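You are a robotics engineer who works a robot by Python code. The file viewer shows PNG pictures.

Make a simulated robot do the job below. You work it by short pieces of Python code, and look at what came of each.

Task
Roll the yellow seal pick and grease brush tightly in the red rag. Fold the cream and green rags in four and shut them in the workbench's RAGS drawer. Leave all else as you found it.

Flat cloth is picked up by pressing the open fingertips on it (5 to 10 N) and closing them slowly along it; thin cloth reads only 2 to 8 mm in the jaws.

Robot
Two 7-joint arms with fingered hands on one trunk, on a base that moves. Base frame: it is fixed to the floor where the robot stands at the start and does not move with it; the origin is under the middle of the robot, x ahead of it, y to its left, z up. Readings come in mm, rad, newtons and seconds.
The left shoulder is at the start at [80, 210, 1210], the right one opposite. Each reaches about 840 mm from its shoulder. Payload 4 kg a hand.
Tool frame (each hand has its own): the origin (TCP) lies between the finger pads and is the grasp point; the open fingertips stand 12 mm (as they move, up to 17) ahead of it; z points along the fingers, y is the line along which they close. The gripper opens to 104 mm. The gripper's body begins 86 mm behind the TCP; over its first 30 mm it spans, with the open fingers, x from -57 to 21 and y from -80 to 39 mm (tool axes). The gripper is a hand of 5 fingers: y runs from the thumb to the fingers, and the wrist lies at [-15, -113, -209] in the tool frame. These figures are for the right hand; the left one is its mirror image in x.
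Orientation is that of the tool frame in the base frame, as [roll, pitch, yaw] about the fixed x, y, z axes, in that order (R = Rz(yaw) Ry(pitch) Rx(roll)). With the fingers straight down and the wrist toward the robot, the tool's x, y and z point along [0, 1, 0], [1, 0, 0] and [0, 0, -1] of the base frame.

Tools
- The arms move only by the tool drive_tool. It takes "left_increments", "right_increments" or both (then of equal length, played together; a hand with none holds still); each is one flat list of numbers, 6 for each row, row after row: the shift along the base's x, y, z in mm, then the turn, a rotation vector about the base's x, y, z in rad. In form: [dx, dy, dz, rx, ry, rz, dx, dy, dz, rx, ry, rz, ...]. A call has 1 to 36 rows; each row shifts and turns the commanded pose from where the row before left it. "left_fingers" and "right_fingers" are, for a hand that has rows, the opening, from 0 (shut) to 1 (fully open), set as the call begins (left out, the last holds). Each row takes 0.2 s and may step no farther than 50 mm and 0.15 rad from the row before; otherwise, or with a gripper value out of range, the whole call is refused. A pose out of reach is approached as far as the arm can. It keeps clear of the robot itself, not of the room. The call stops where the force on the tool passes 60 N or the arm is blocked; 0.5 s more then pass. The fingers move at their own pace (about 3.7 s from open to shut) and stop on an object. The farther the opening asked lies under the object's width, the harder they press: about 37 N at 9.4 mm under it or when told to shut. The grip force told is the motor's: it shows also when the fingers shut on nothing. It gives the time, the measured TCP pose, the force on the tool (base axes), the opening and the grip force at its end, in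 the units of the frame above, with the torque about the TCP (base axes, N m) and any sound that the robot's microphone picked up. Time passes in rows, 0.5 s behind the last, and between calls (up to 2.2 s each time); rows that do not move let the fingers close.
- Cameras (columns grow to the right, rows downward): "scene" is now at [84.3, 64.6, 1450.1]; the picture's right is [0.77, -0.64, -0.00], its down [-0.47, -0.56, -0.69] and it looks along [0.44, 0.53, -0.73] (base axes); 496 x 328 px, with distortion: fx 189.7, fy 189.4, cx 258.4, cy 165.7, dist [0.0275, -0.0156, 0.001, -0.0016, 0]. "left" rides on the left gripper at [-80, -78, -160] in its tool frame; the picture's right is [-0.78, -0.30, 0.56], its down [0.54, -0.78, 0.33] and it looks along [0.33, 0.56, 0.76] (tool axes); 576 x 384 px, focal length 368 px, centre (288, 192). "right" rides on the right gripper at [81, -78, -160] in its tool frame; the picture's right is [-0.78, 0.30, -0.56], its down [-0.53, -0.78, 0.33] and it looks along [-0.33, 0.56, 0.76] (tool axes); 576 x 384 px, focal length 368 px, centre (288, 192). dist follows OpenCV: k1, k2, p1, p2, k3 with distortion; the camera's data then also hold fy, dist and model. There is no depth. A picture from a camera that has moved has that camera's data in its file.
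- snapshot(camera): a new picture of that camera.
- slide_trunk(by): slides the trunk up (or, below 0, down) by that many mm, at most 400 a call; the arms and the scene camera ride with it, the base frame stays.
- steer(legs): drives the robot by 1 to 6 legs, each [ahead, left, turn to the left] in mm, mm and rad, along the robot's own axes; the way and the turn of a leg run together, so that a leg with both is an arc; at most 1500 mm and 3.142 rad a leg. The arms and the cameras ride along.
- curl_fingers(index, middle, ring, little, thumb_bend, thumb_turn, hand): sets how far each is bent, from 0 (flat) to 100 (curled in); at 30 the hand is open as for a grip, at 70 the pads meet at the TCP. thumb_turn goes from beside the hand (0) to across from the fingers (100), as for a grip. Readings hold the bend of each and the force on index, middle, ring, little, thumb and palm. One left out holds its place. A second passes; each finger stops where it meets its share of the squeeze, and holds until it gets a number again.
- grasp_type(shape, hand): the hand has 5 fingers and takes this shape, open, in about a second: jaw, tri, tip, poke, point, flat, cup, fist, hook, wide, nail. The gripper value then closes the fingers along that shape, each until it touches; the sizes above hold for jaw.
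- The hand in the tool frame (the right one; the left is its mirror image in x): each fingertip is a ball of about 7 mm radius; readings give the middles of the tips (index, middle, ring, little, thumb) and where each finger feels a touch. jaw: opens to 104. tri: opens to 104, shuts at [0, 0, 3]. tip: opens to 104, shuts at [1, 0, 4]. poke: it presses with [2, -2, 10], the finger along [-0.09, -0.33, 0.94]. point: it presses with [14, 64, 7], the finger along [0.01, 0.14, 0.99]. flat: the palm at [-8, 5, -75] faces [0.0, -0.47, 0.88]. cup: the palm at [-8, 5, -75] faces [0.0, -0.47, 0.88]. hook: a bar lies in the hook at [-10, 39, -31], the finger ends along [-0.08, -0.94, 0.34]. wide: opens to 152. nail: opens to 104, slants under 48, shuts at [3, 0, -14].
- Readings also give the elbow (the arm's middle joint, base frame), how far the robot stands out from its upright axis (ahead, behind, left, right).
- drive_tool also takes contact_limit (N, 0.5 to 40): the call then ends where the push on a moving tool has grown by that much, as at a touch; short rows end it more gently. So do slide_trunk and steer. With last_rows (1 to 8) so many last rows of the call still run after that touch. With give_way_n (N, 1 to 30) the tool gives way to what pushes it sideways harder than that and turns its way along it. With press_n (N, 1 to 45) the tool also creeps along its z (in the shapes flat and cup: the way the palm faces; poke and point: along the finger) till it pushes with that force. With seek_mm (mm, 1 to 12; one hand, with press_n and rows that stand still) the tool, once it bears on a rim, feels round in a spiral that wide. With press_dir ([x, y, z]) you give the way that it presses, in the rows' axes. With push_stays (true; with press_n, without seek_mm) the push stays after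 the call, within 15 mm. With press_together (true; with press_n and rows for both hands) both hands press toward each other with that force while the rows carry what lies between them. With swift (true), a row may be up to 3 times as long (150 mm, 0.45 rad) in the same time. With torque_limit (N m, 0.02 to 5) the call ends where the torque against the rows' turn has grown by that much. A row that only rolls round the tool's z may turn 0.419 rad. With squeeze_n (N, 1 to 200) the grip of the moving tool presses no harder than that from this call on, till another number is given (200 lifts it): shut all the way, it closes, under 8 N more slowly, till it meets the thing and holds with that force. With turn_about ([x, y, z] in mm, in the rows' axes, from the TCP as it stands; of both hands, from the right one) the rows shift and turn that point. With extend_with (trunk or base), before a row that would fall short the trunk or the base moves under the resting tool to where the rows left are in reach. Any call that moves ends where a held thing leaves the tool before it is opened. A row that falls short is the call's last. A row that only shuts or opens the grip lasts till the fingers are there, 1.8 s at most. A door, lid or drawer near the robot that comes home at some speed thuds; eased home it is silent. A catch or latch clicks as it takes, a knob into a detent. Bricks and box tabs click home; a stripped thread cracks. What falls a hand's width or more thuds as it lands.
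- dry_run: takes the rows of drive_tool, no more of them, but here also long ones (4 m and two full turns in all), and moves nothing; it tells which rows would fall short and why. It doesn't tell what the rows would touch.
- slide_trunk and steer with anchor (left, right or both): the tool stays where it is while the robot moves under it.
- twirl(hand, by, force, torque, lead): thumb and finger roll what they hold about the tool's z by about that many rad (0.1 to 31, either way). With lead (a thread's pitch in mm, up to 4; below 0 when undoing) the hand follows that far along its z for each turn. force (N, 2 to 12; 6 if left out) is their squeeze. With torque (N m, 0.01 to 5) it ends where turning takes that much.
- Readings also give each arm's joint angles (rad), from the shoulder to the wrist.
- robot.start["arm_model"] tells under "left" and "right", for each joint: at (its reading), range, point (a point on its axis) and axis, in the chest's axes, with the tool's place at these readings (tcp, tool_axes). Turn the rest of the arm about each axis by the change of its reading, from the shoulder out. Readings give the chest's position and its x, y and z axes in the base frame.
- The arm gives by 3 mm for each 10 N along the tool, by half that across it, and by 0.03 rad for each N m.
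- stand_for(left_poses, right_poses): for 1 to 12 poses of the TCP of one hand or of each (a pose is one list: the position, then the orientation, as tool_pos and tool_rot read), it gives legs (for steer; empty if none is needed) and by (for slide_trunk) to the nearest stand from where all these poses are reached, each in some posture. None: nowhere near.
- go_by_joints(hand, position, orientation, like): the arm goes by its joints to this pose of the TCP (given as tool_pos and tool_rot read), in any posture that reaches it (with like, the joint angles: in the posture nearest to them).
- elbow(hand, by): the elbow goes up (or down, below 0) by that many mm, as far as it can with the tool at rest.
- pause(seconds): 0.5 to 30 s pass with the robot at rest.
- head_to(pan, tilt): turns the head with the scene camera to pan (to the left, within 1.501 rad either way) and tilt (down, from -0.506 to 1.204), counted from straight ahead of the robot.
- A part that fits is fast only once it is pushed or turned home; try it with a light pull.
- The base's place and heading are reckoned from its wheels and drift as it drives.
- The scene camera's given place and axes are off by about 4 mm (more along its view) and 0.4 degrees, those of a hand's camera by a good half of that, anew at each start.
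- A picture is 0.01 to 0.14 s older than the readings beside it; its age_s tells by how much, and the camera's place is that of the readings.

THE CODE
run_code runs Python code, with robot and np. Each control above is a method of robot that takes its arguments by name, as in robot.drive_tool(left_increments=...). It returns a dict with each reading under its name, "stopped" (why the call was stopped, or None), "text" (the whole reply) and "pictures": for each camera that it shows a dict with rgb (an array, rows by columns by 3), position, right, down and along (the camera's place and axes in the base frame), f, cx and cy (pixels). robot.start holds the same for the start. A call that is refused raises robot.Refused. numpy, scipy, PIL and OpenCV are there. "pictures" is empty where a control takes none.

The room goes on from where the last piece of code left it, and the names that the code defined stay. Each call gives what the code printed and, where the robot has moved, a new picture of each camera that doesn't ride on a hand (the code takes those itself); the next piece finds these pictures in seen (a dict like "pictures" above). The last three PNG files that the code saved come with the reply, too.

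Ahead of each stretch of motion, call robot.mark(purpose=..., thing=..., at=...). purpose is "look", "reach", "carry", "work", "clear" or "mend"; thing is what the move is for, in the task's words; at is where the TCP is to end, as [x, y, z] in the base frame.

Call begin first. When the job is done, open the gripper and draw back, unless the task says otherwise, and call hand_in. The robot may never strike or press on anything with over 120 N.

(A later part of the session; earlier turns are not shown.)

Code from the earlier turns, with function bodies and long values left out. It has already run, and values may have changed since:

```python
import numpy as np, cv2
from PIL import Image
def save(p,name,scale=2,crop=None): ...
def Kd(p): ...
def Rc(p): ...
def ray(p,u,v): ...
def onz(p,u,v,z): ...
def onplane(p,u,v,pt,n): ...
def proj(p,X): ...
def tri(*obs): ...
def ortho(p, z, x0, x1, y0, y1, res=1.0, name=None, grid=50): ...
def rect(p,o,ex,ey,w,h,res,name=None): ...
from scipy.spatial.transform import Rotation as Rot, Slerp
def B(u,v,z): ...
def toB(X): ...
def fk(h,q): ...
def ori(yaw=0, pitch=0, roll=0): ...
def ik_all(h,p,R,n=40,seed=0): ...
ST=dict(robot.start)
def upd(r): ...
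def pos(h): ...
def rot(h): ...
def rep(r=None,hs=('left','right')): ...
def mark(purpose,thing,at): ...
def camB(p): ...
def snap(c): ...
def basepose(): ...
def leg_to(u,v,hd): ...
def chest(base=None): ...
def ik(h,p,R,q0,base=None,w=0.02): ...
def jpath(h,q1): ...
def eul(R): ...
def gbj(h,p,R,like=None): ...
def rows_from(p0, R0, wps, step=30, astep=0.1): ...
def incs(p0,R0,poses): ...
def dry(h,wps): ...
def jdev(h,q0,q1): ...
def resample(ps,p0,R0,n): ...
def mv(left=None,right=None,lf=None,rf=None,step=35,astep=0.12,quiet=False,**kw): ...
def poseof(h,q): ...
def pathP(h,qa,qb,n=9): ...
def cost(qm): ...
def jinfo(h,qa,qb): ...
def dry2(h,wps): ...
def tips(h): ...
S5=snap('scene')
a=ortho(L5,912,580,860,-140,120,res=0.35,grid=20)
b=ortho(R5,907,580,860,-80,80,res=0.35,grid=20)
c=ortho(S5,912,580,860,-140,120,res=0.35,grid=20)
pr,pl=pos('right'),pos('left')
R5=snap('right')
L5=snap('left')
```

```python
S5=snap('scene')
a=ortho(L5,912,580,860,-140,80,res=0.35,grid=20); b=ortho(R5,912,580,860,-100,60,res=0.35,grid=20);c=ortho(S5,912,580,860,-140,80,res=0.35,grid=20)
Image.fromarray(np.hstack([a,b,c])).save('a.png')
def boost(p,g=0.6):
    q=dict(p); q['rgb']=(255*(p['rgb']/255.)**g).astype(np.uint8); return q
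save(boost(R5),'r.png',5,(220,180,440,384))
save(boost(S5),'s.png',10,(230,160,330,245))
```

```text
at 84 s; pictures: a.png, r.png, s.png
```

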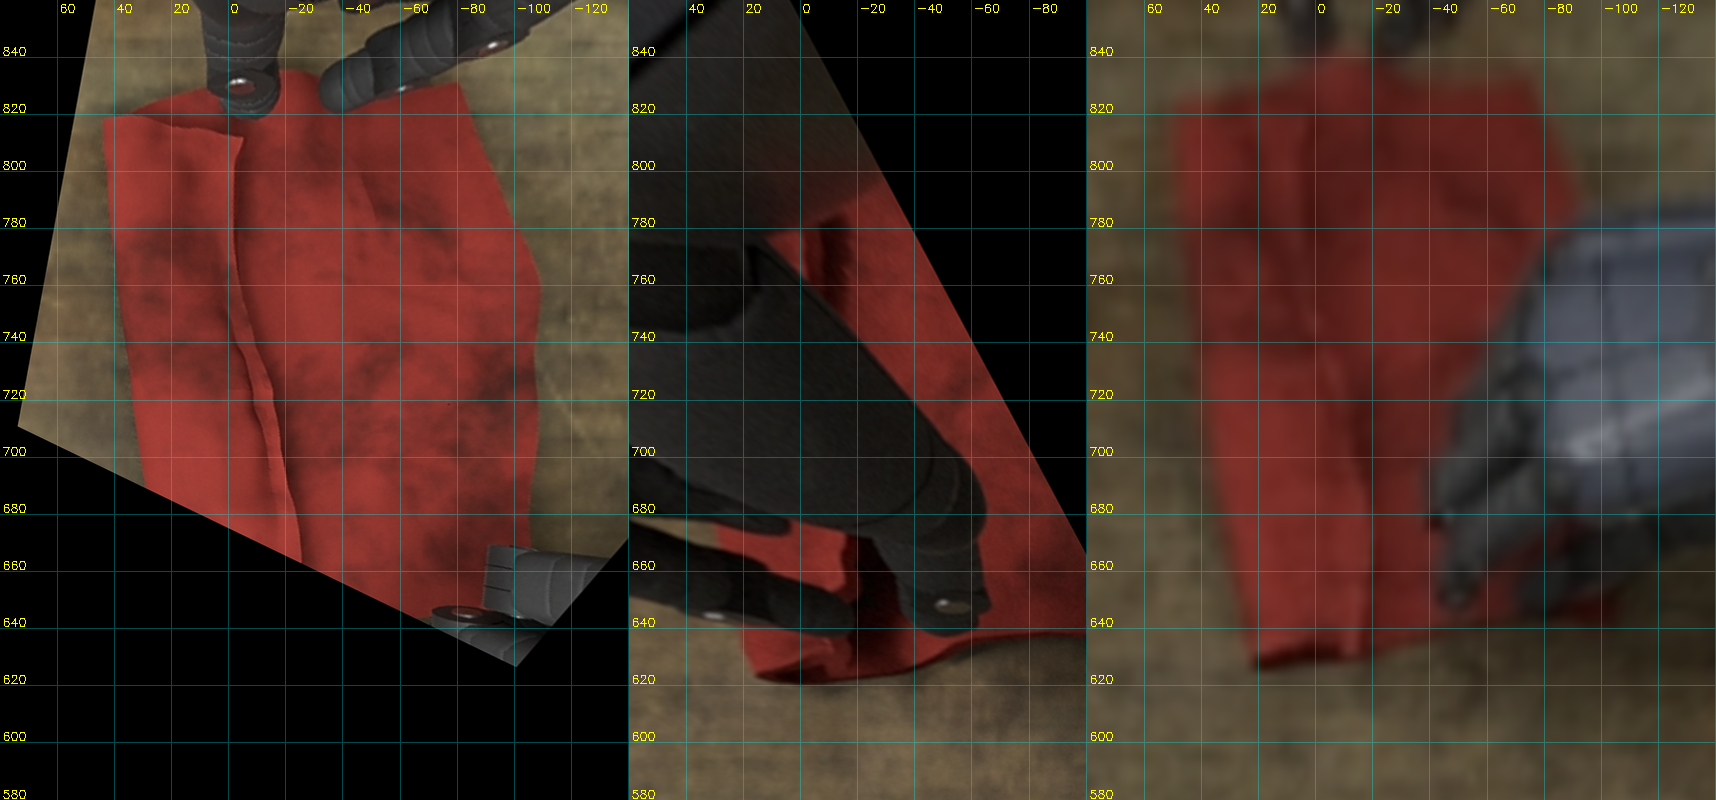

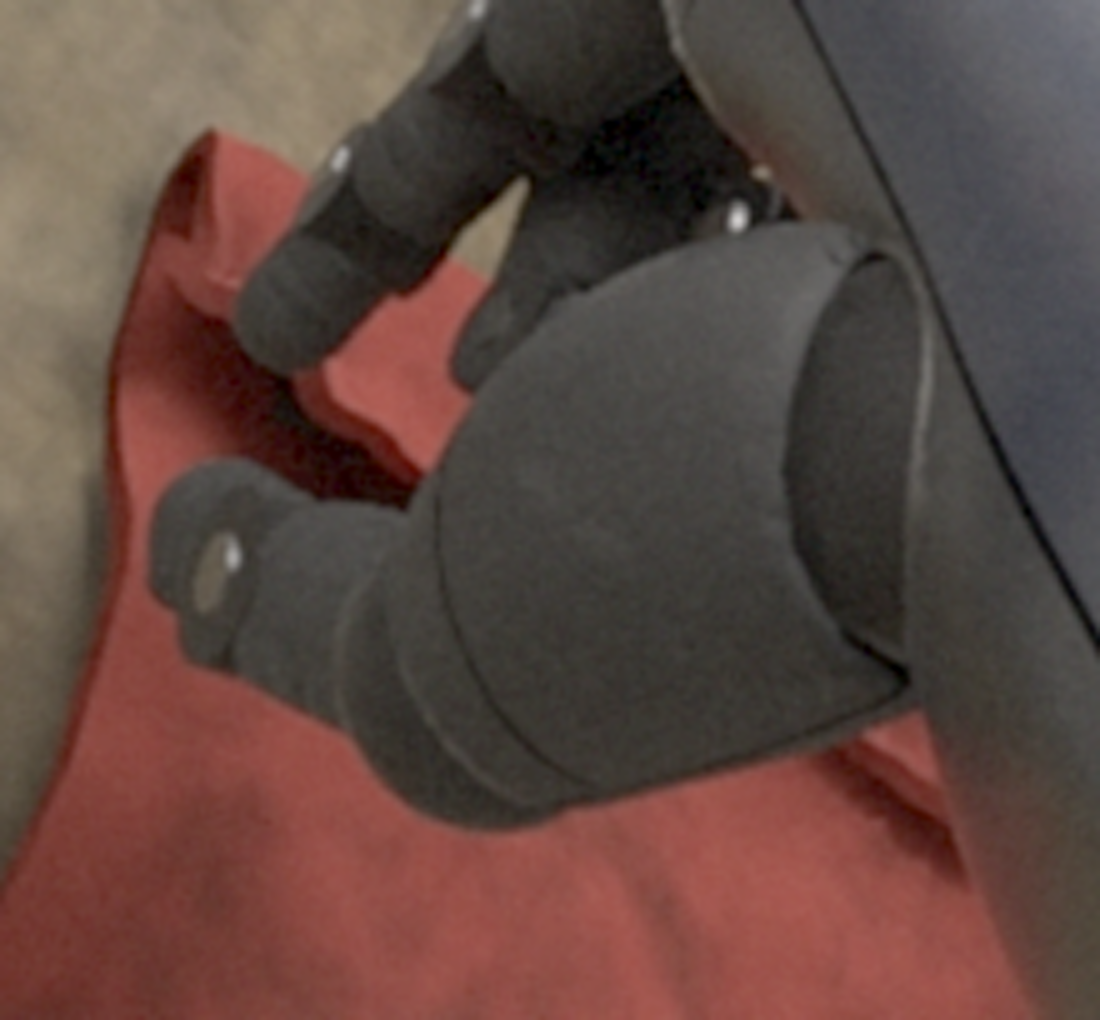

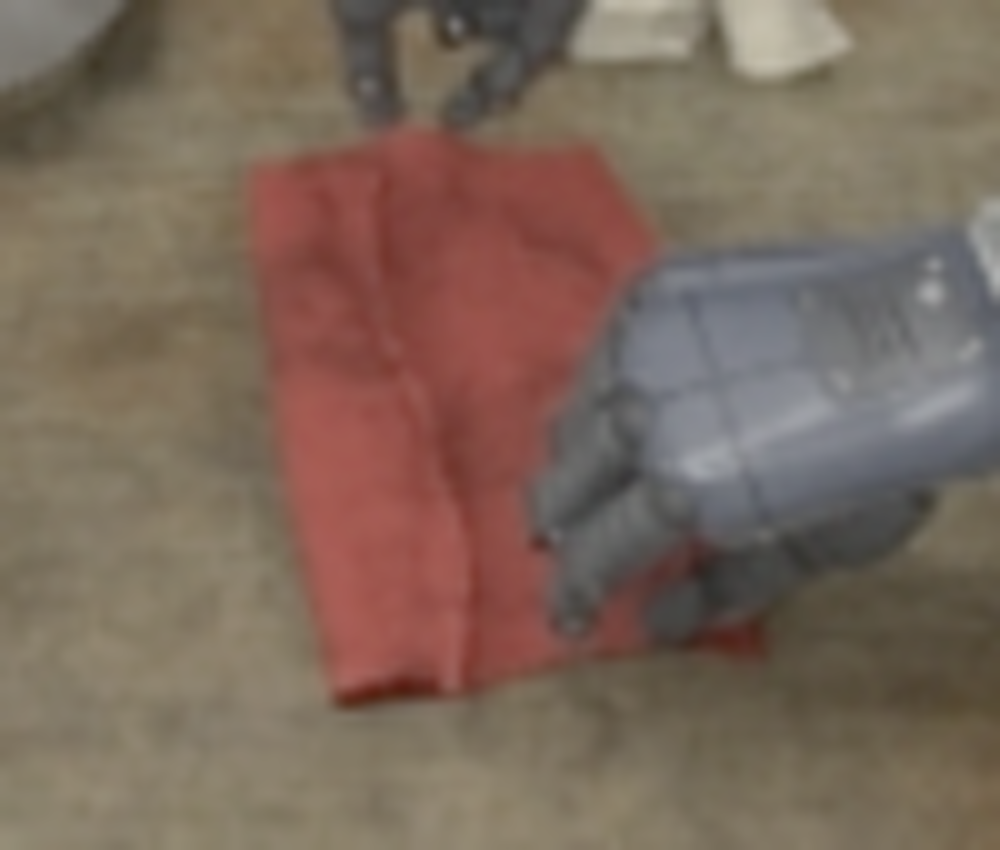

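```python
def dryb(left=None,right=None,step=35,astep=0.12):
    W={h:w for h,w in (('left',left),('right',right)) if w is not None}
    PS={h:rows_from(pos(h),rot(h),w,step,astep) for h,w in W.items()}
    n=max(len(p) for p in PS.values())
    a={h+'_increments':incs(pos(h),rot(h),resample(PS[h],pos(h),rot(h),n)) for h in PS}
    print(n,[l for l in robot.dry_run(**a)['text'].split('\n') if 'fingertips' not in l])
mark('reach','red rag',(708,6,917))
r=upd(robot.grasp_type(shape='jaw',hand='left'))
Lw=[((750,0,965),ori(-82),4),((708,6,945),ori(-82),4),((708,6,930),None,2)]
Rw=[((660,-82,945),ori(65,20),5),((678,-82,925),ori(50,20),3),((678,-82,920),None,2)]
dryb(Lw+[((708,6,917),None,1)],Rw+[((678,-82,914),None,1)])
```

```text
11 ['every row is in reach']
at 85 s; pictures: scene
```

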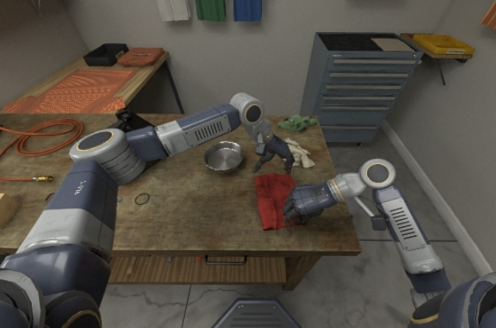

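```python
r=mv(left=Lw,right=Rw,lf=75/104,rf=0)
print(tips('right')[[0,4]],tips('left'))
R5=snap('right'); save(R5,'r.png',2)
L5=snap('left'); save(L5,'l.png',2)
```

```text
left p [707.7   6.1 929.7] z [ 0. -0. -1.] y [ 0.14 -0.99  0.  ] F [0.3 0.4 0.5] w 73.6 gf 0.0 ff [0.1, 0.0, 0.0, 0.1, 0.1, 0.0] elb [ 610.  407. 1118.] q [ 0.53  1.26 -1.57  1.73  1.44 -0.99 -0.29]
right p [678.3 -81.5 919.9] z [ 0.22  0.26 -0.94] y [0.61 0.72 0.34] F [-0.2  0.2 -0.4] w 0.0 gf 10.9 ff [0.0, 0.1, 0.0, 0.1, 0.0, 0.1] elb [ 317. -312.  947.] q [ 1.84  0.49 -1.87  2.18  1.04 -1.13 -0.6 ]
  > left joints allow a turn about the tool's z of: [2.793, -2.967]
  > right joints allow a turn about the tool's z of: [3.142, -4.014]
[[680.172 -76.872 917.35 ]
 [673.743 -86.146 914.603]] [[708.112 -39.873 925.164]
 [724.299 -36.49  925.96 ]
 [740.819 -34.766 929.762]
 [756.115 -34.386 944.368]
 [701.389  51.282 926.536]]
at 90 s; pictures: scene, r.png, l.png
```

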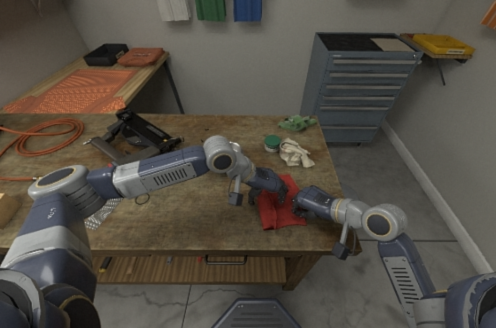

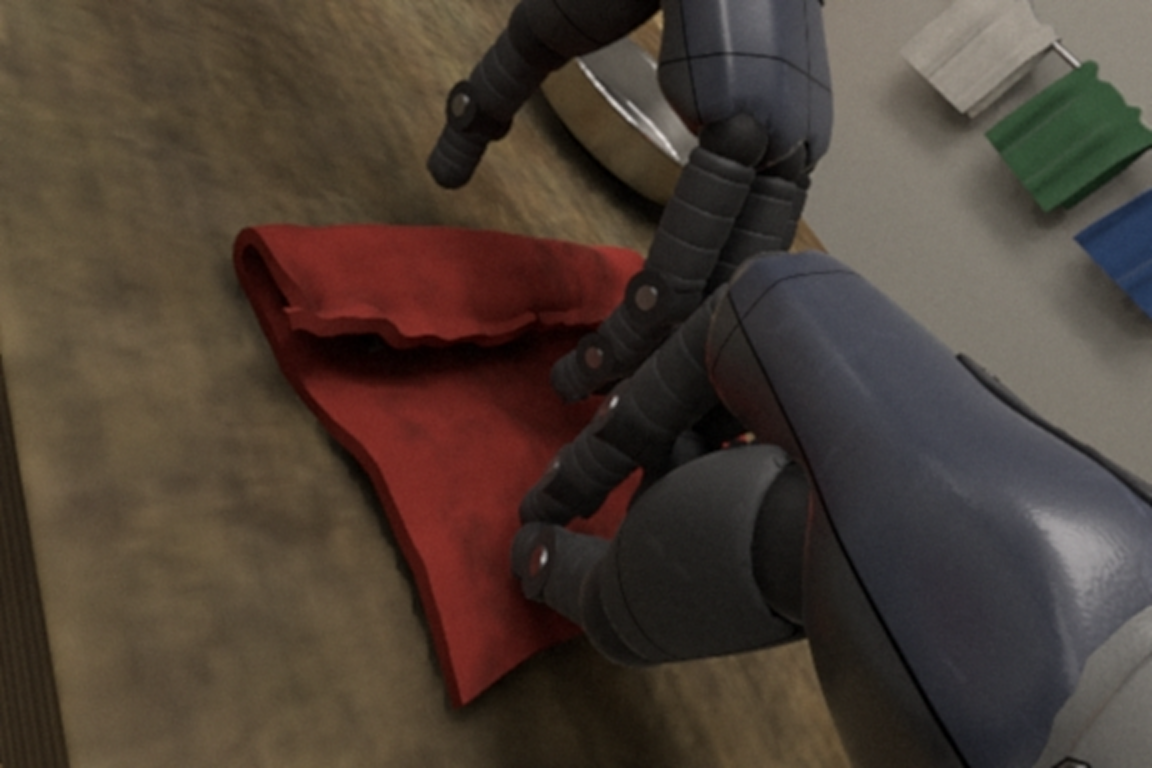

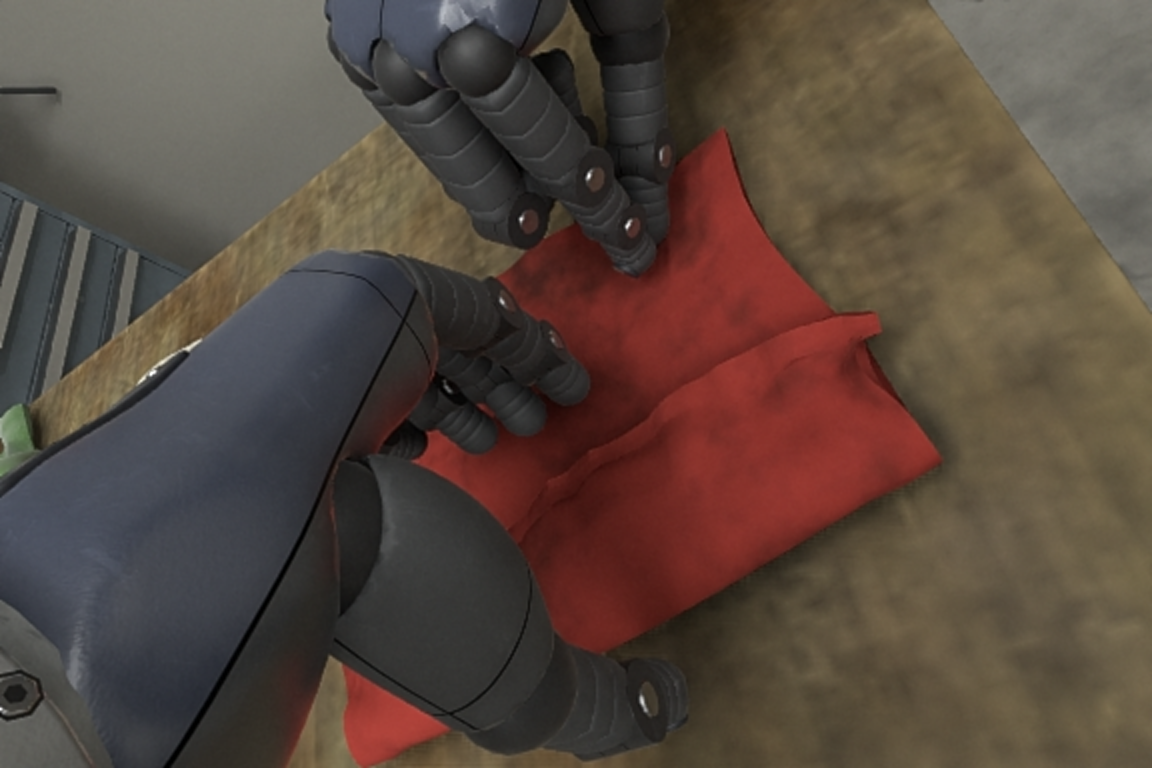

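```python
mark('work','red rag',(678,-82,914))
r=mv(right=[((678,-82,915),None,2)],left=[((708,6,917),None,2)])
r=mv(right=[(None,None,4)],press_n=4,press_dir=(0,0,-1),push_stays=True)
mark('work','red rag',(705,26,917))
r=mv(left=[((705,26,917),None,7)],lf=42/104,squeeze_n=10)
print(tips('left'))
R5=snap('right'); save(R5,'r.png',2)
L5=snap('left'); save(L5,'l.png',2)
```

```text
left p [708.5   6.7 916.8] z [ 0. -0. -1.] y [ 0.14 -0.99  0.  ] F [-2.2 -1.8  1. ] w 73.6 gf 0.1 ff [0.0, 0.0, 0.0, 0.0, 0.1, 0.0] elb [ 608.  406. 1112.] q [ 0.53  1.24 -1.59  1.71  1.42 -0.97 -0.31]
right p [677.6 -82.3 915.4] z [ 0.22  0.26 -0.94] y [0.61 0.72 0.34] F [-0.5 -0.1  1.9] w 0.0 gf 11.7 ff [0.1, 0.0, 0.0, 0.0, 0.0, 0.0] elb [ 315. -331.  958.] q [ 1.82  0.56 -1.9   2.17  1.06 -1.05 -0.57]
  > left joints allow a turn about the tool's z of: [2.793, -2.967]
  > right joints allow a turn about the tool's z of: [3.142, -4.014]
right p [677.  -82.4 915. ] z [ 0.22  0.26 -0.94] y [0.61 0.72 0.34] F [-0.8  0.2  3.8] w 0.0 gf 12.2 ff [0.1, 0.0, 0.0, 0.0, 0.1, 0.1] elb [ 315. -331.  959.] q [ 1.82  0.56 -1.9   2.17  1.07 -1.04 -0.58]
  > right joints allow a turn about the tool's z of: [3.142, -4.014]
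left p [705.1  25.9 917.5] z [ 0. -0. -1.] y [ 0.14 -0.99  0.  ] F [ 1.2 -1.1  0.3] w 41.6 gf 0.0 ff [0.1, 0.1, 0.0, 0.1, 0.0, 0.0] elb [ 595.  422. 1110.] q [ 0.6   1.23 -1.6   1.75  1.44 -0.99 -0.35]
  > left joints allow a turn about the tool's z of: [2.793, -2.967]
[[702.049  -3.375 914.289]
 [720.249   0.789 913.32 ]
 [736.49    1.566 917.458]
 [751.523   2.203 929.593]
 [700.572  54.684 914.694]]
at 93 s; pictures: scene, r.png, l.png
```

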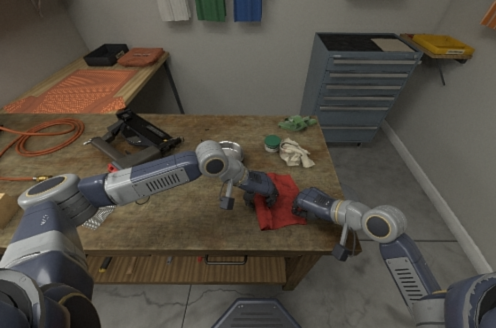

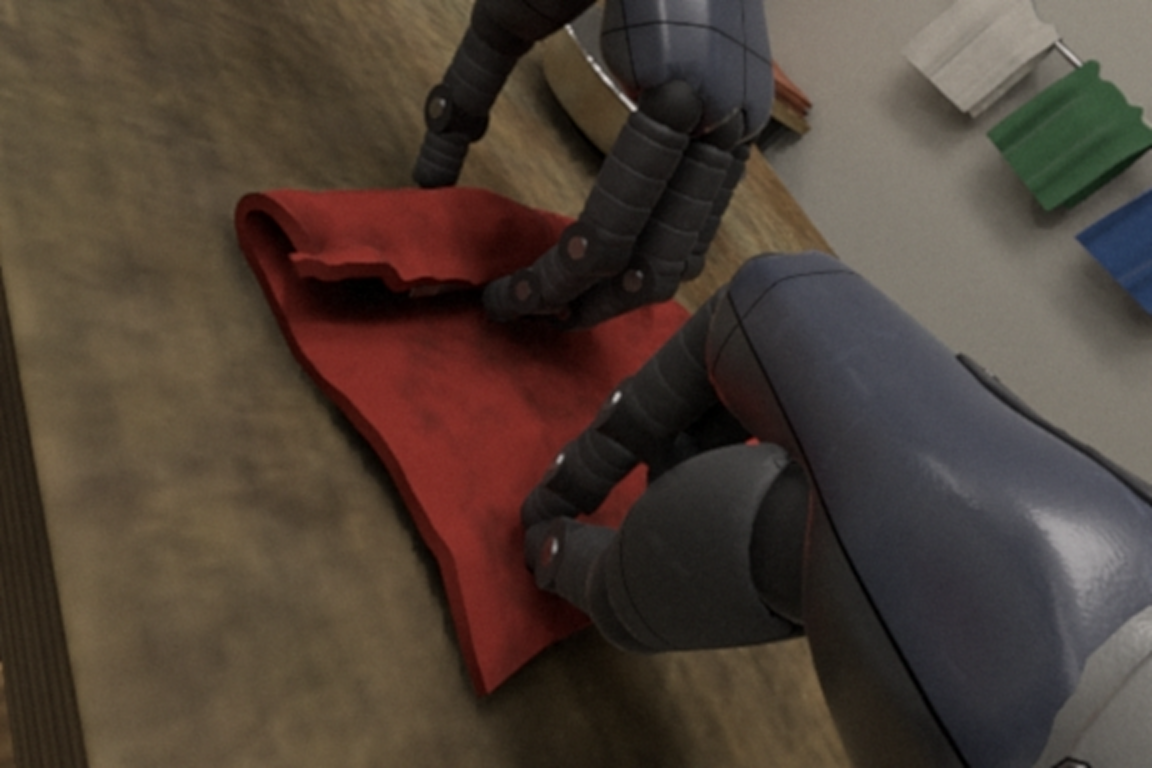

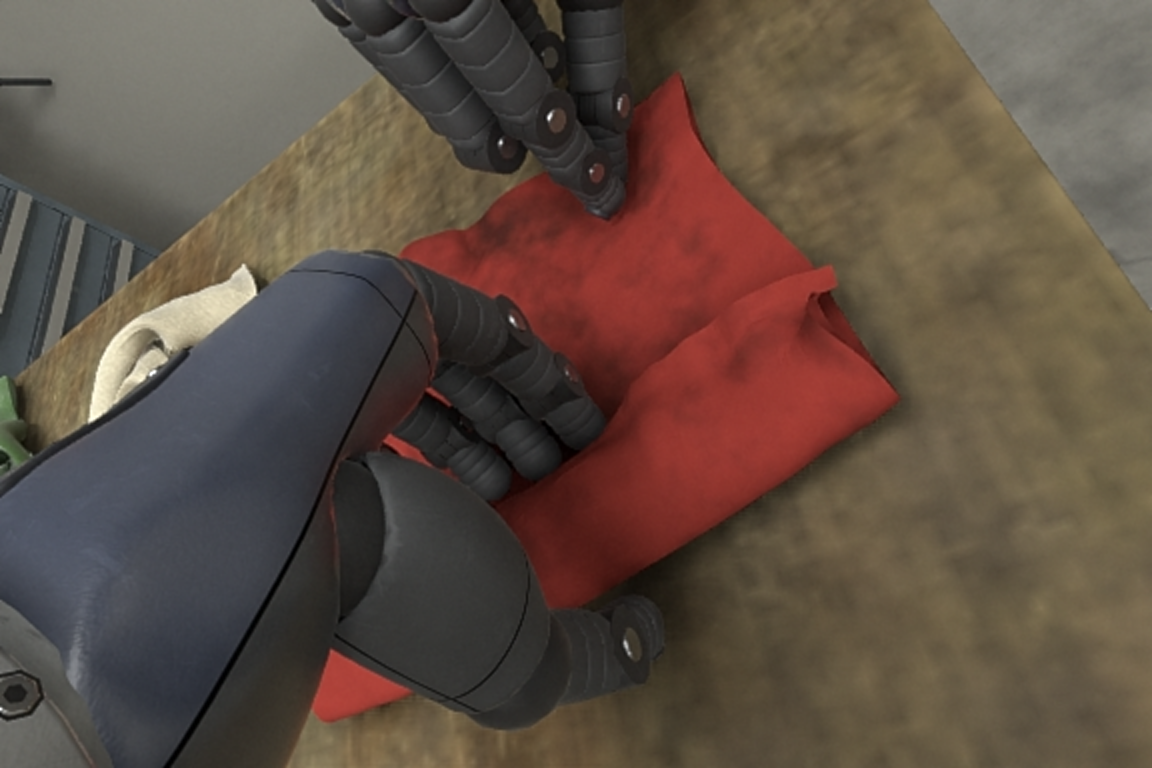

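```python
a=ortho(L5,912,580,860,-140,100,res=0.35,grid=20)
mark('work','red rag',(704,34,916))
r=mv(left=[((704,34,916),None,5)],lf=28/104)
print(tips('left'))
R5=snap('right'); save(boost(R5,0.75),'r.png',4,(90,50,380,370))
L5=snap('left'); save(L5,'l.png',2); S5=snap('scene')
b=ortho(L5,912,580,860,-140,100,res=0.35,grid=20);c=ortho(S5,912,580,860,-140,100,res=0.35,grid=20)
Image.fromarray(np.hstack([a,b,c])).save('a.png')
```

```text
left p [703.7  33.6 916.6] z [ 0. -0. -1.] y [ 0.14 -0.99  0.  ] F [0.  1.4 2. ] w 23.2 gf 1.8 ff [0.9, 0.1, 0.1, 0.0, 0.0, 0.0] elb [ 590.  428. 1108.] q [ 0.63  1.23 -1.6   1.76  1.44 -0.99 -0.36]
  > left joints allow a turn about the tool's z of: [2.793, -2.967]
[[700.814  14.848 912.365]
 [716.639  16.499 914.267]
 [732.382  22.284 916.955]
 [748.469  21.381 928.166]
 [700.804  48.29  915.246]]
at 96 s; pictures: scene, r.png, l.png
```

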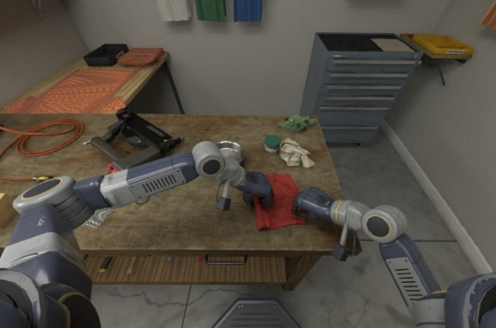

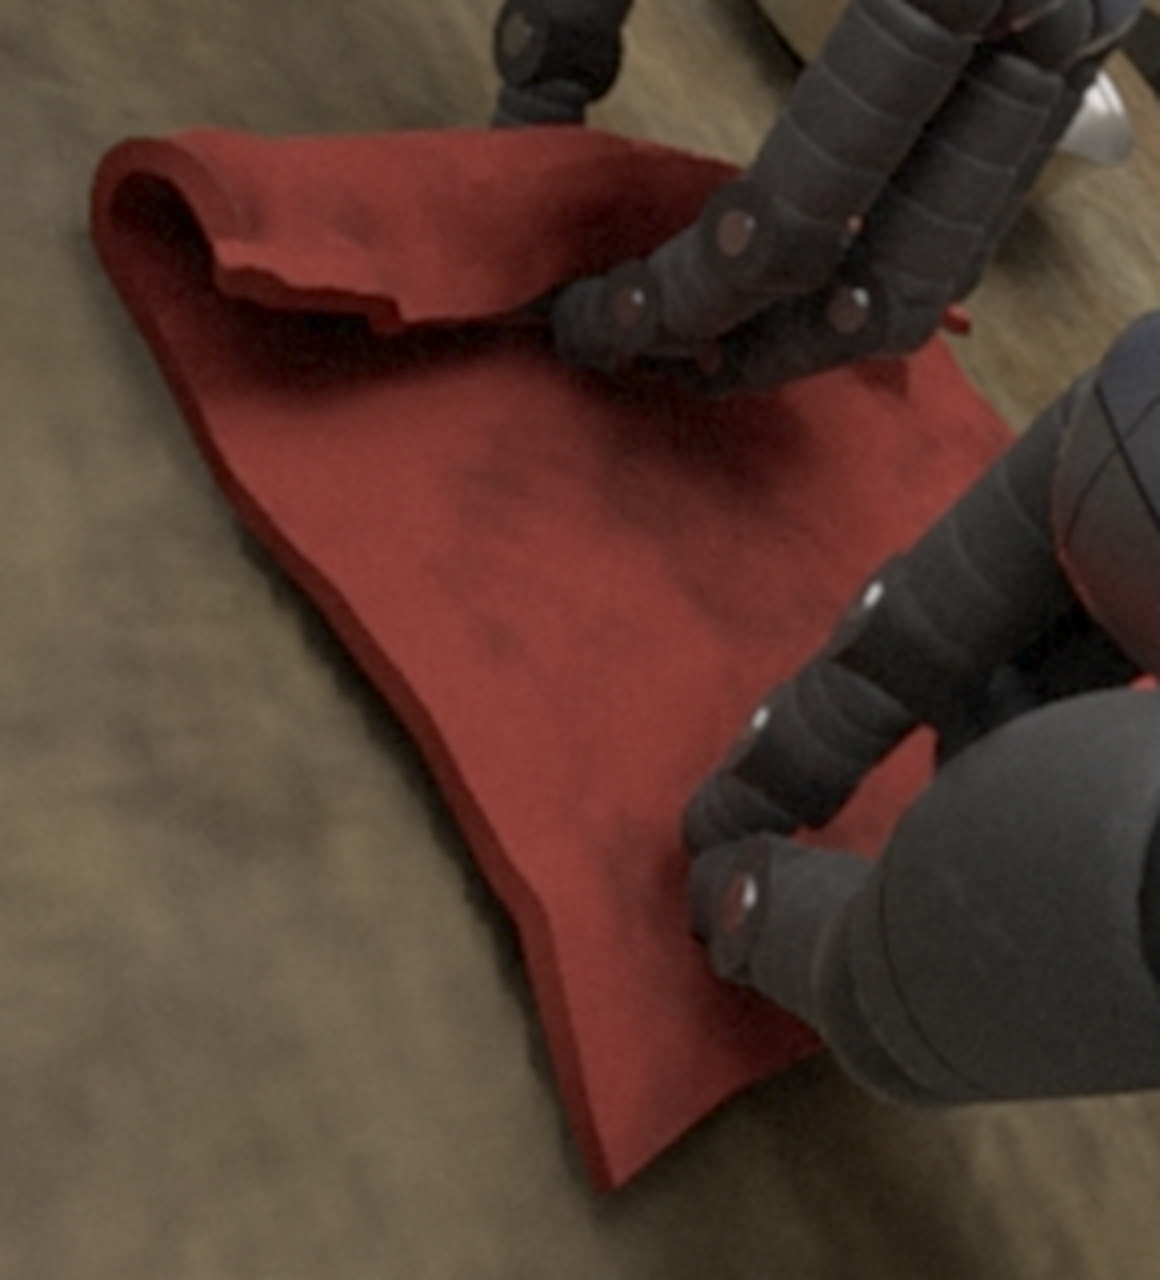

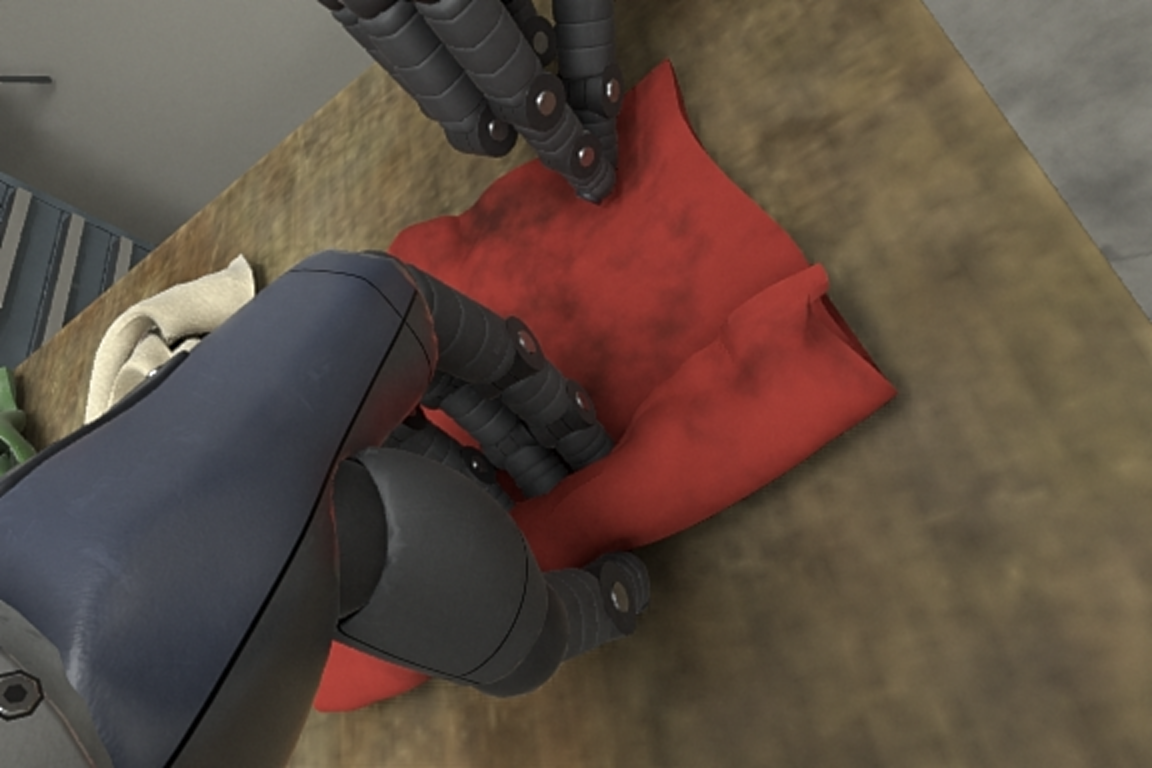

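View /workdir/runs/start0/a.png

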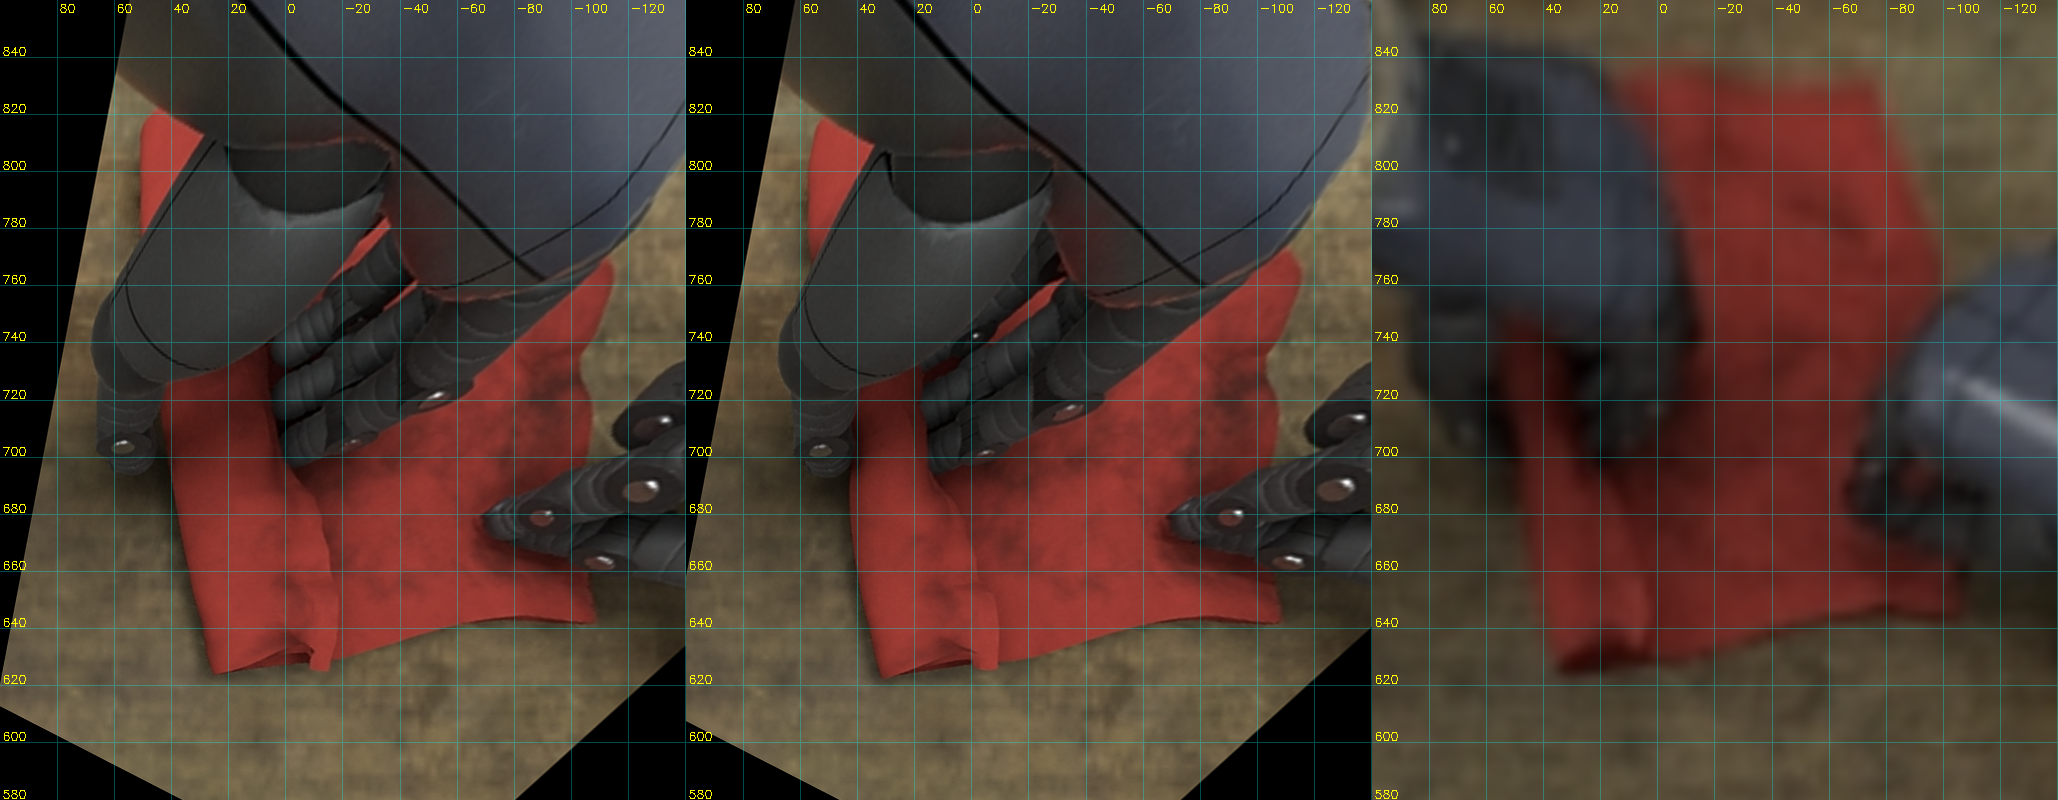

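```python
FW=np.array([np.sin(np.radians(8)),-np.cos(np.radians(8)),0]); AX=np.array([np.cos(np.radians(8)),np.sin(np.radians(8)),0])
def turn_wps(h,piv,shift,R1,n):
    p0,R0=pos(h),rot(h); rv=Rot.from_matrix(R1@R0.T).as_rotvec(); out=[]
    for k in range(1,n+1):
        Rk=Rot.from_rotvec(rv*k/n).as_matrix(); out.append((np.array(piv)+np.array(shift)*k/n+Rk@(p0-piv),Rk@R0,1))
    return out
F0=tips('left')[0]
W=turn_wps('left',F0,FW*14+[0,0,3],ori(-82,-45),9)
dryb(W)
```

```text
9 ['every row is in reach']
at 96 s; pictures: scene
```

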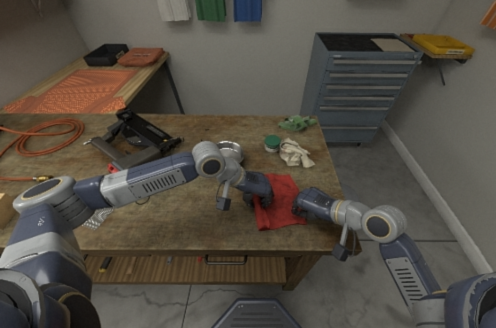

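```python
mark('work','red rag',W[-1][0])
pr=pos('right')
r=mv(left=[(None,None,4)],right=[(pr+[-3,-3,14],None,1),((625,-105,935),ori(50,20),3)],lf=12/104,squeeze_n=8)
print(tips('left'))
F0=tips('left')[0]
W=turn_wps('left',F0,FW*14+[0,0,3],ori(-82,-45),9)
r=mv(left=W)
print(tips('left'))
R5=snap('right'); save(boost(R5,0.75),'r.png',2)
L5=snap('left'); save(L5,'l.png',2); S5=snap('scene');save(boost(S5),'s.png',9,(230,160,330,245))
```

```text
left p [703.6  33.1 916.2] z [ 0. -0. -1.] y [ 0.14 -0.99  0.  ] F [ 0.6  0.8 -0.5] w 15.0 gf 5.1 ff [0.3, 0.0, 0.1, 0.1, 0.1, 0.0] elb [ 590.  428. 1108.] q [ 0.63  1.23 -1.6   1.76  1.44 -0.99 -0.36]
right p [ 625.3 -105.4  933.6] z [ 0.22  0.27 -0.94] y [0.6  0.72 0.35] F [-0.2  0.8 -0.2] w 0.0 gf 2.9 ff [0.1, 0.1, 0.1, 0.1, 0.0, 0.1] elb [ 279. -430. 1080.] q [ 1.87  1.09 -2.08  2.32  1.31 -0.63 -0.51]
  > left joints allow a turn about the tool's z of: [2.793, -2.967]
  > right joints allow a turn about the tool's z of: [0.0, -4.887]
[[699.85   18.466 912.45 ]
 [716.497  19.287 912.856]
 [731.576  26.969 916.836]
 [747.368  27.409 928.642]
 [700.74   45.962 913.953]]
left p [706.3  12.1 928.5] z [-0.1   0.7  -0.71] y [ 0.1  -0.7  -0.71] F [ 1.2  1.4 -0.8] w 8.6 gf 0.9 ff [0.1, 0.1, 0.0, 0.1, 0.0, 0.0] elb [ 674.  242. 1197.] q [-0.08  1.52 -1.69  1.24  1.55 -1.58 -0.11]
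  > left joints allow a turn about the tool's z of: [1.047, -1.396]
[[702.16    6.444 916.847]
 [718.485   8.142 917.609]
 [733.894   8.5   921.84 ]
 [749.287   4.081 932.232]
 [704.87   20.794 934.565]]
at 100 s; pictures: scene, r.png, l.png, s.png
```

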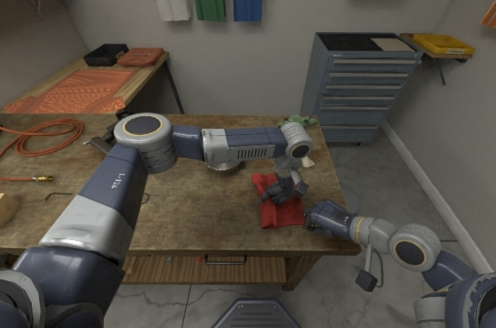

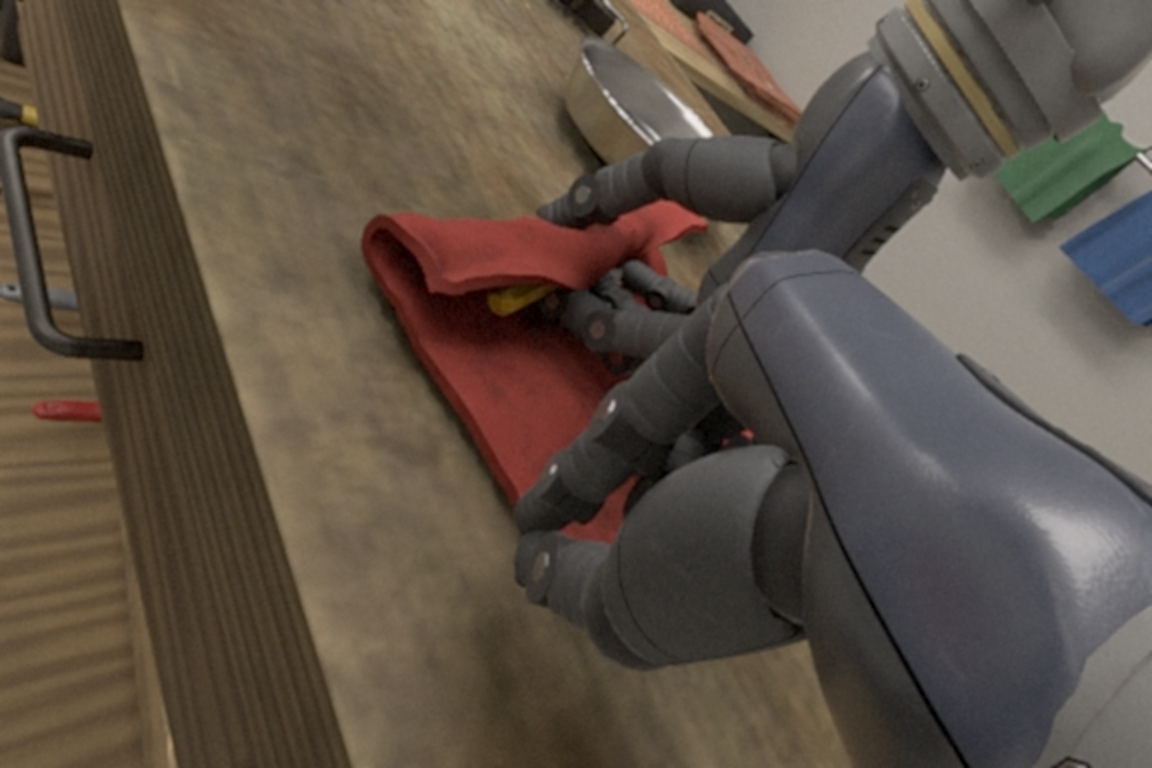

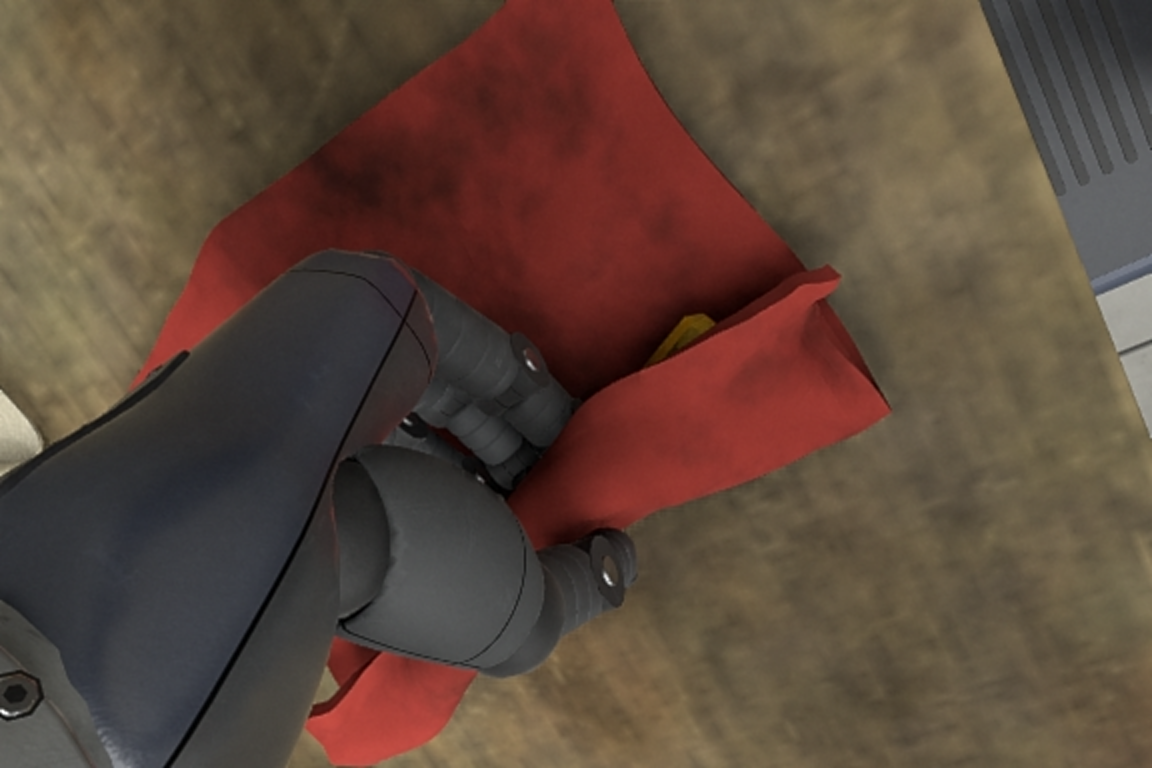

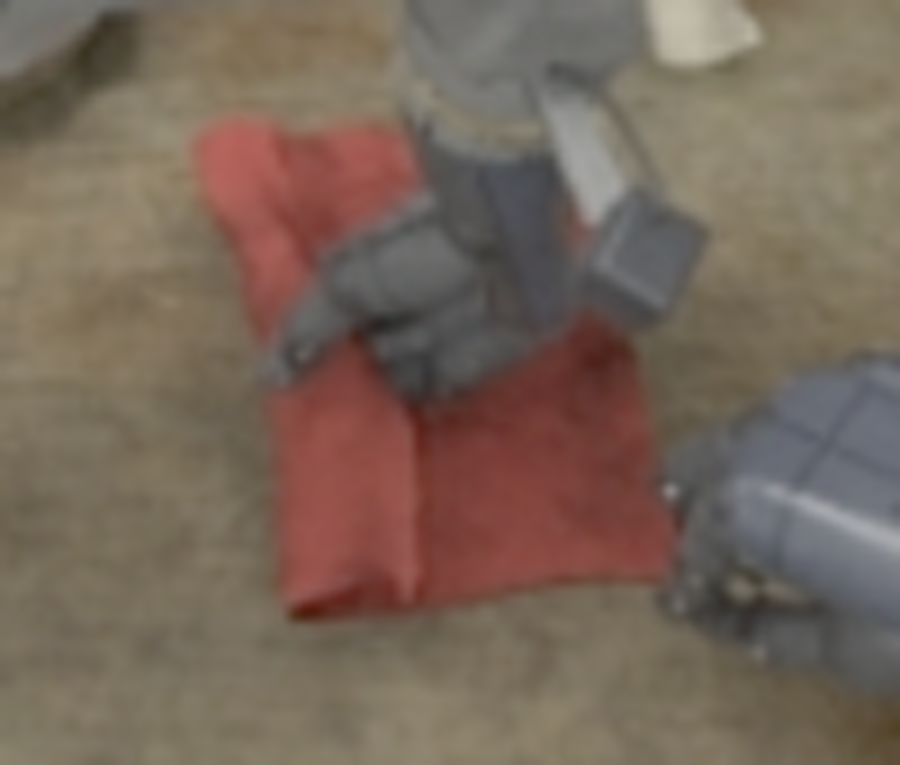

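```python
print('butt',tri((R5,497/2,303/2),(L5,703/2,320/2)))
print('flap near corner',tri((R5,430/2,290/2),(L5,832/2,268/2)))
print('flap far corner',tri((R5,706/2,228/2),(L5,308/2,712/2)))
print('near fold',tri((R5,372/2,222/2),(L5,890/2,410/2)))
save(boost(R5,0.6),'r.png',7,(170,70,380,210))
save(boost(L5,0.7),'l.png',4,(140,120,460,384))
print(ST['left_bend'])
```

```text
butt (array([656.5, -20.5, 923.1]), [1.1, 1.1])
flap near corner (array([626.1, -19.4, 924.7]), [0.0, 0.0])
flap far corner (array([796.3,  22.1, 952.3]), [0.3, 0.3])
near fold (array([627.7,  22.5, 912.1]), [0.2, 0.2])
[67.0, 66.0, 69.0, 70.0, 67.0, 100.0]
at 100 s; pictures: r.png, l.png
```

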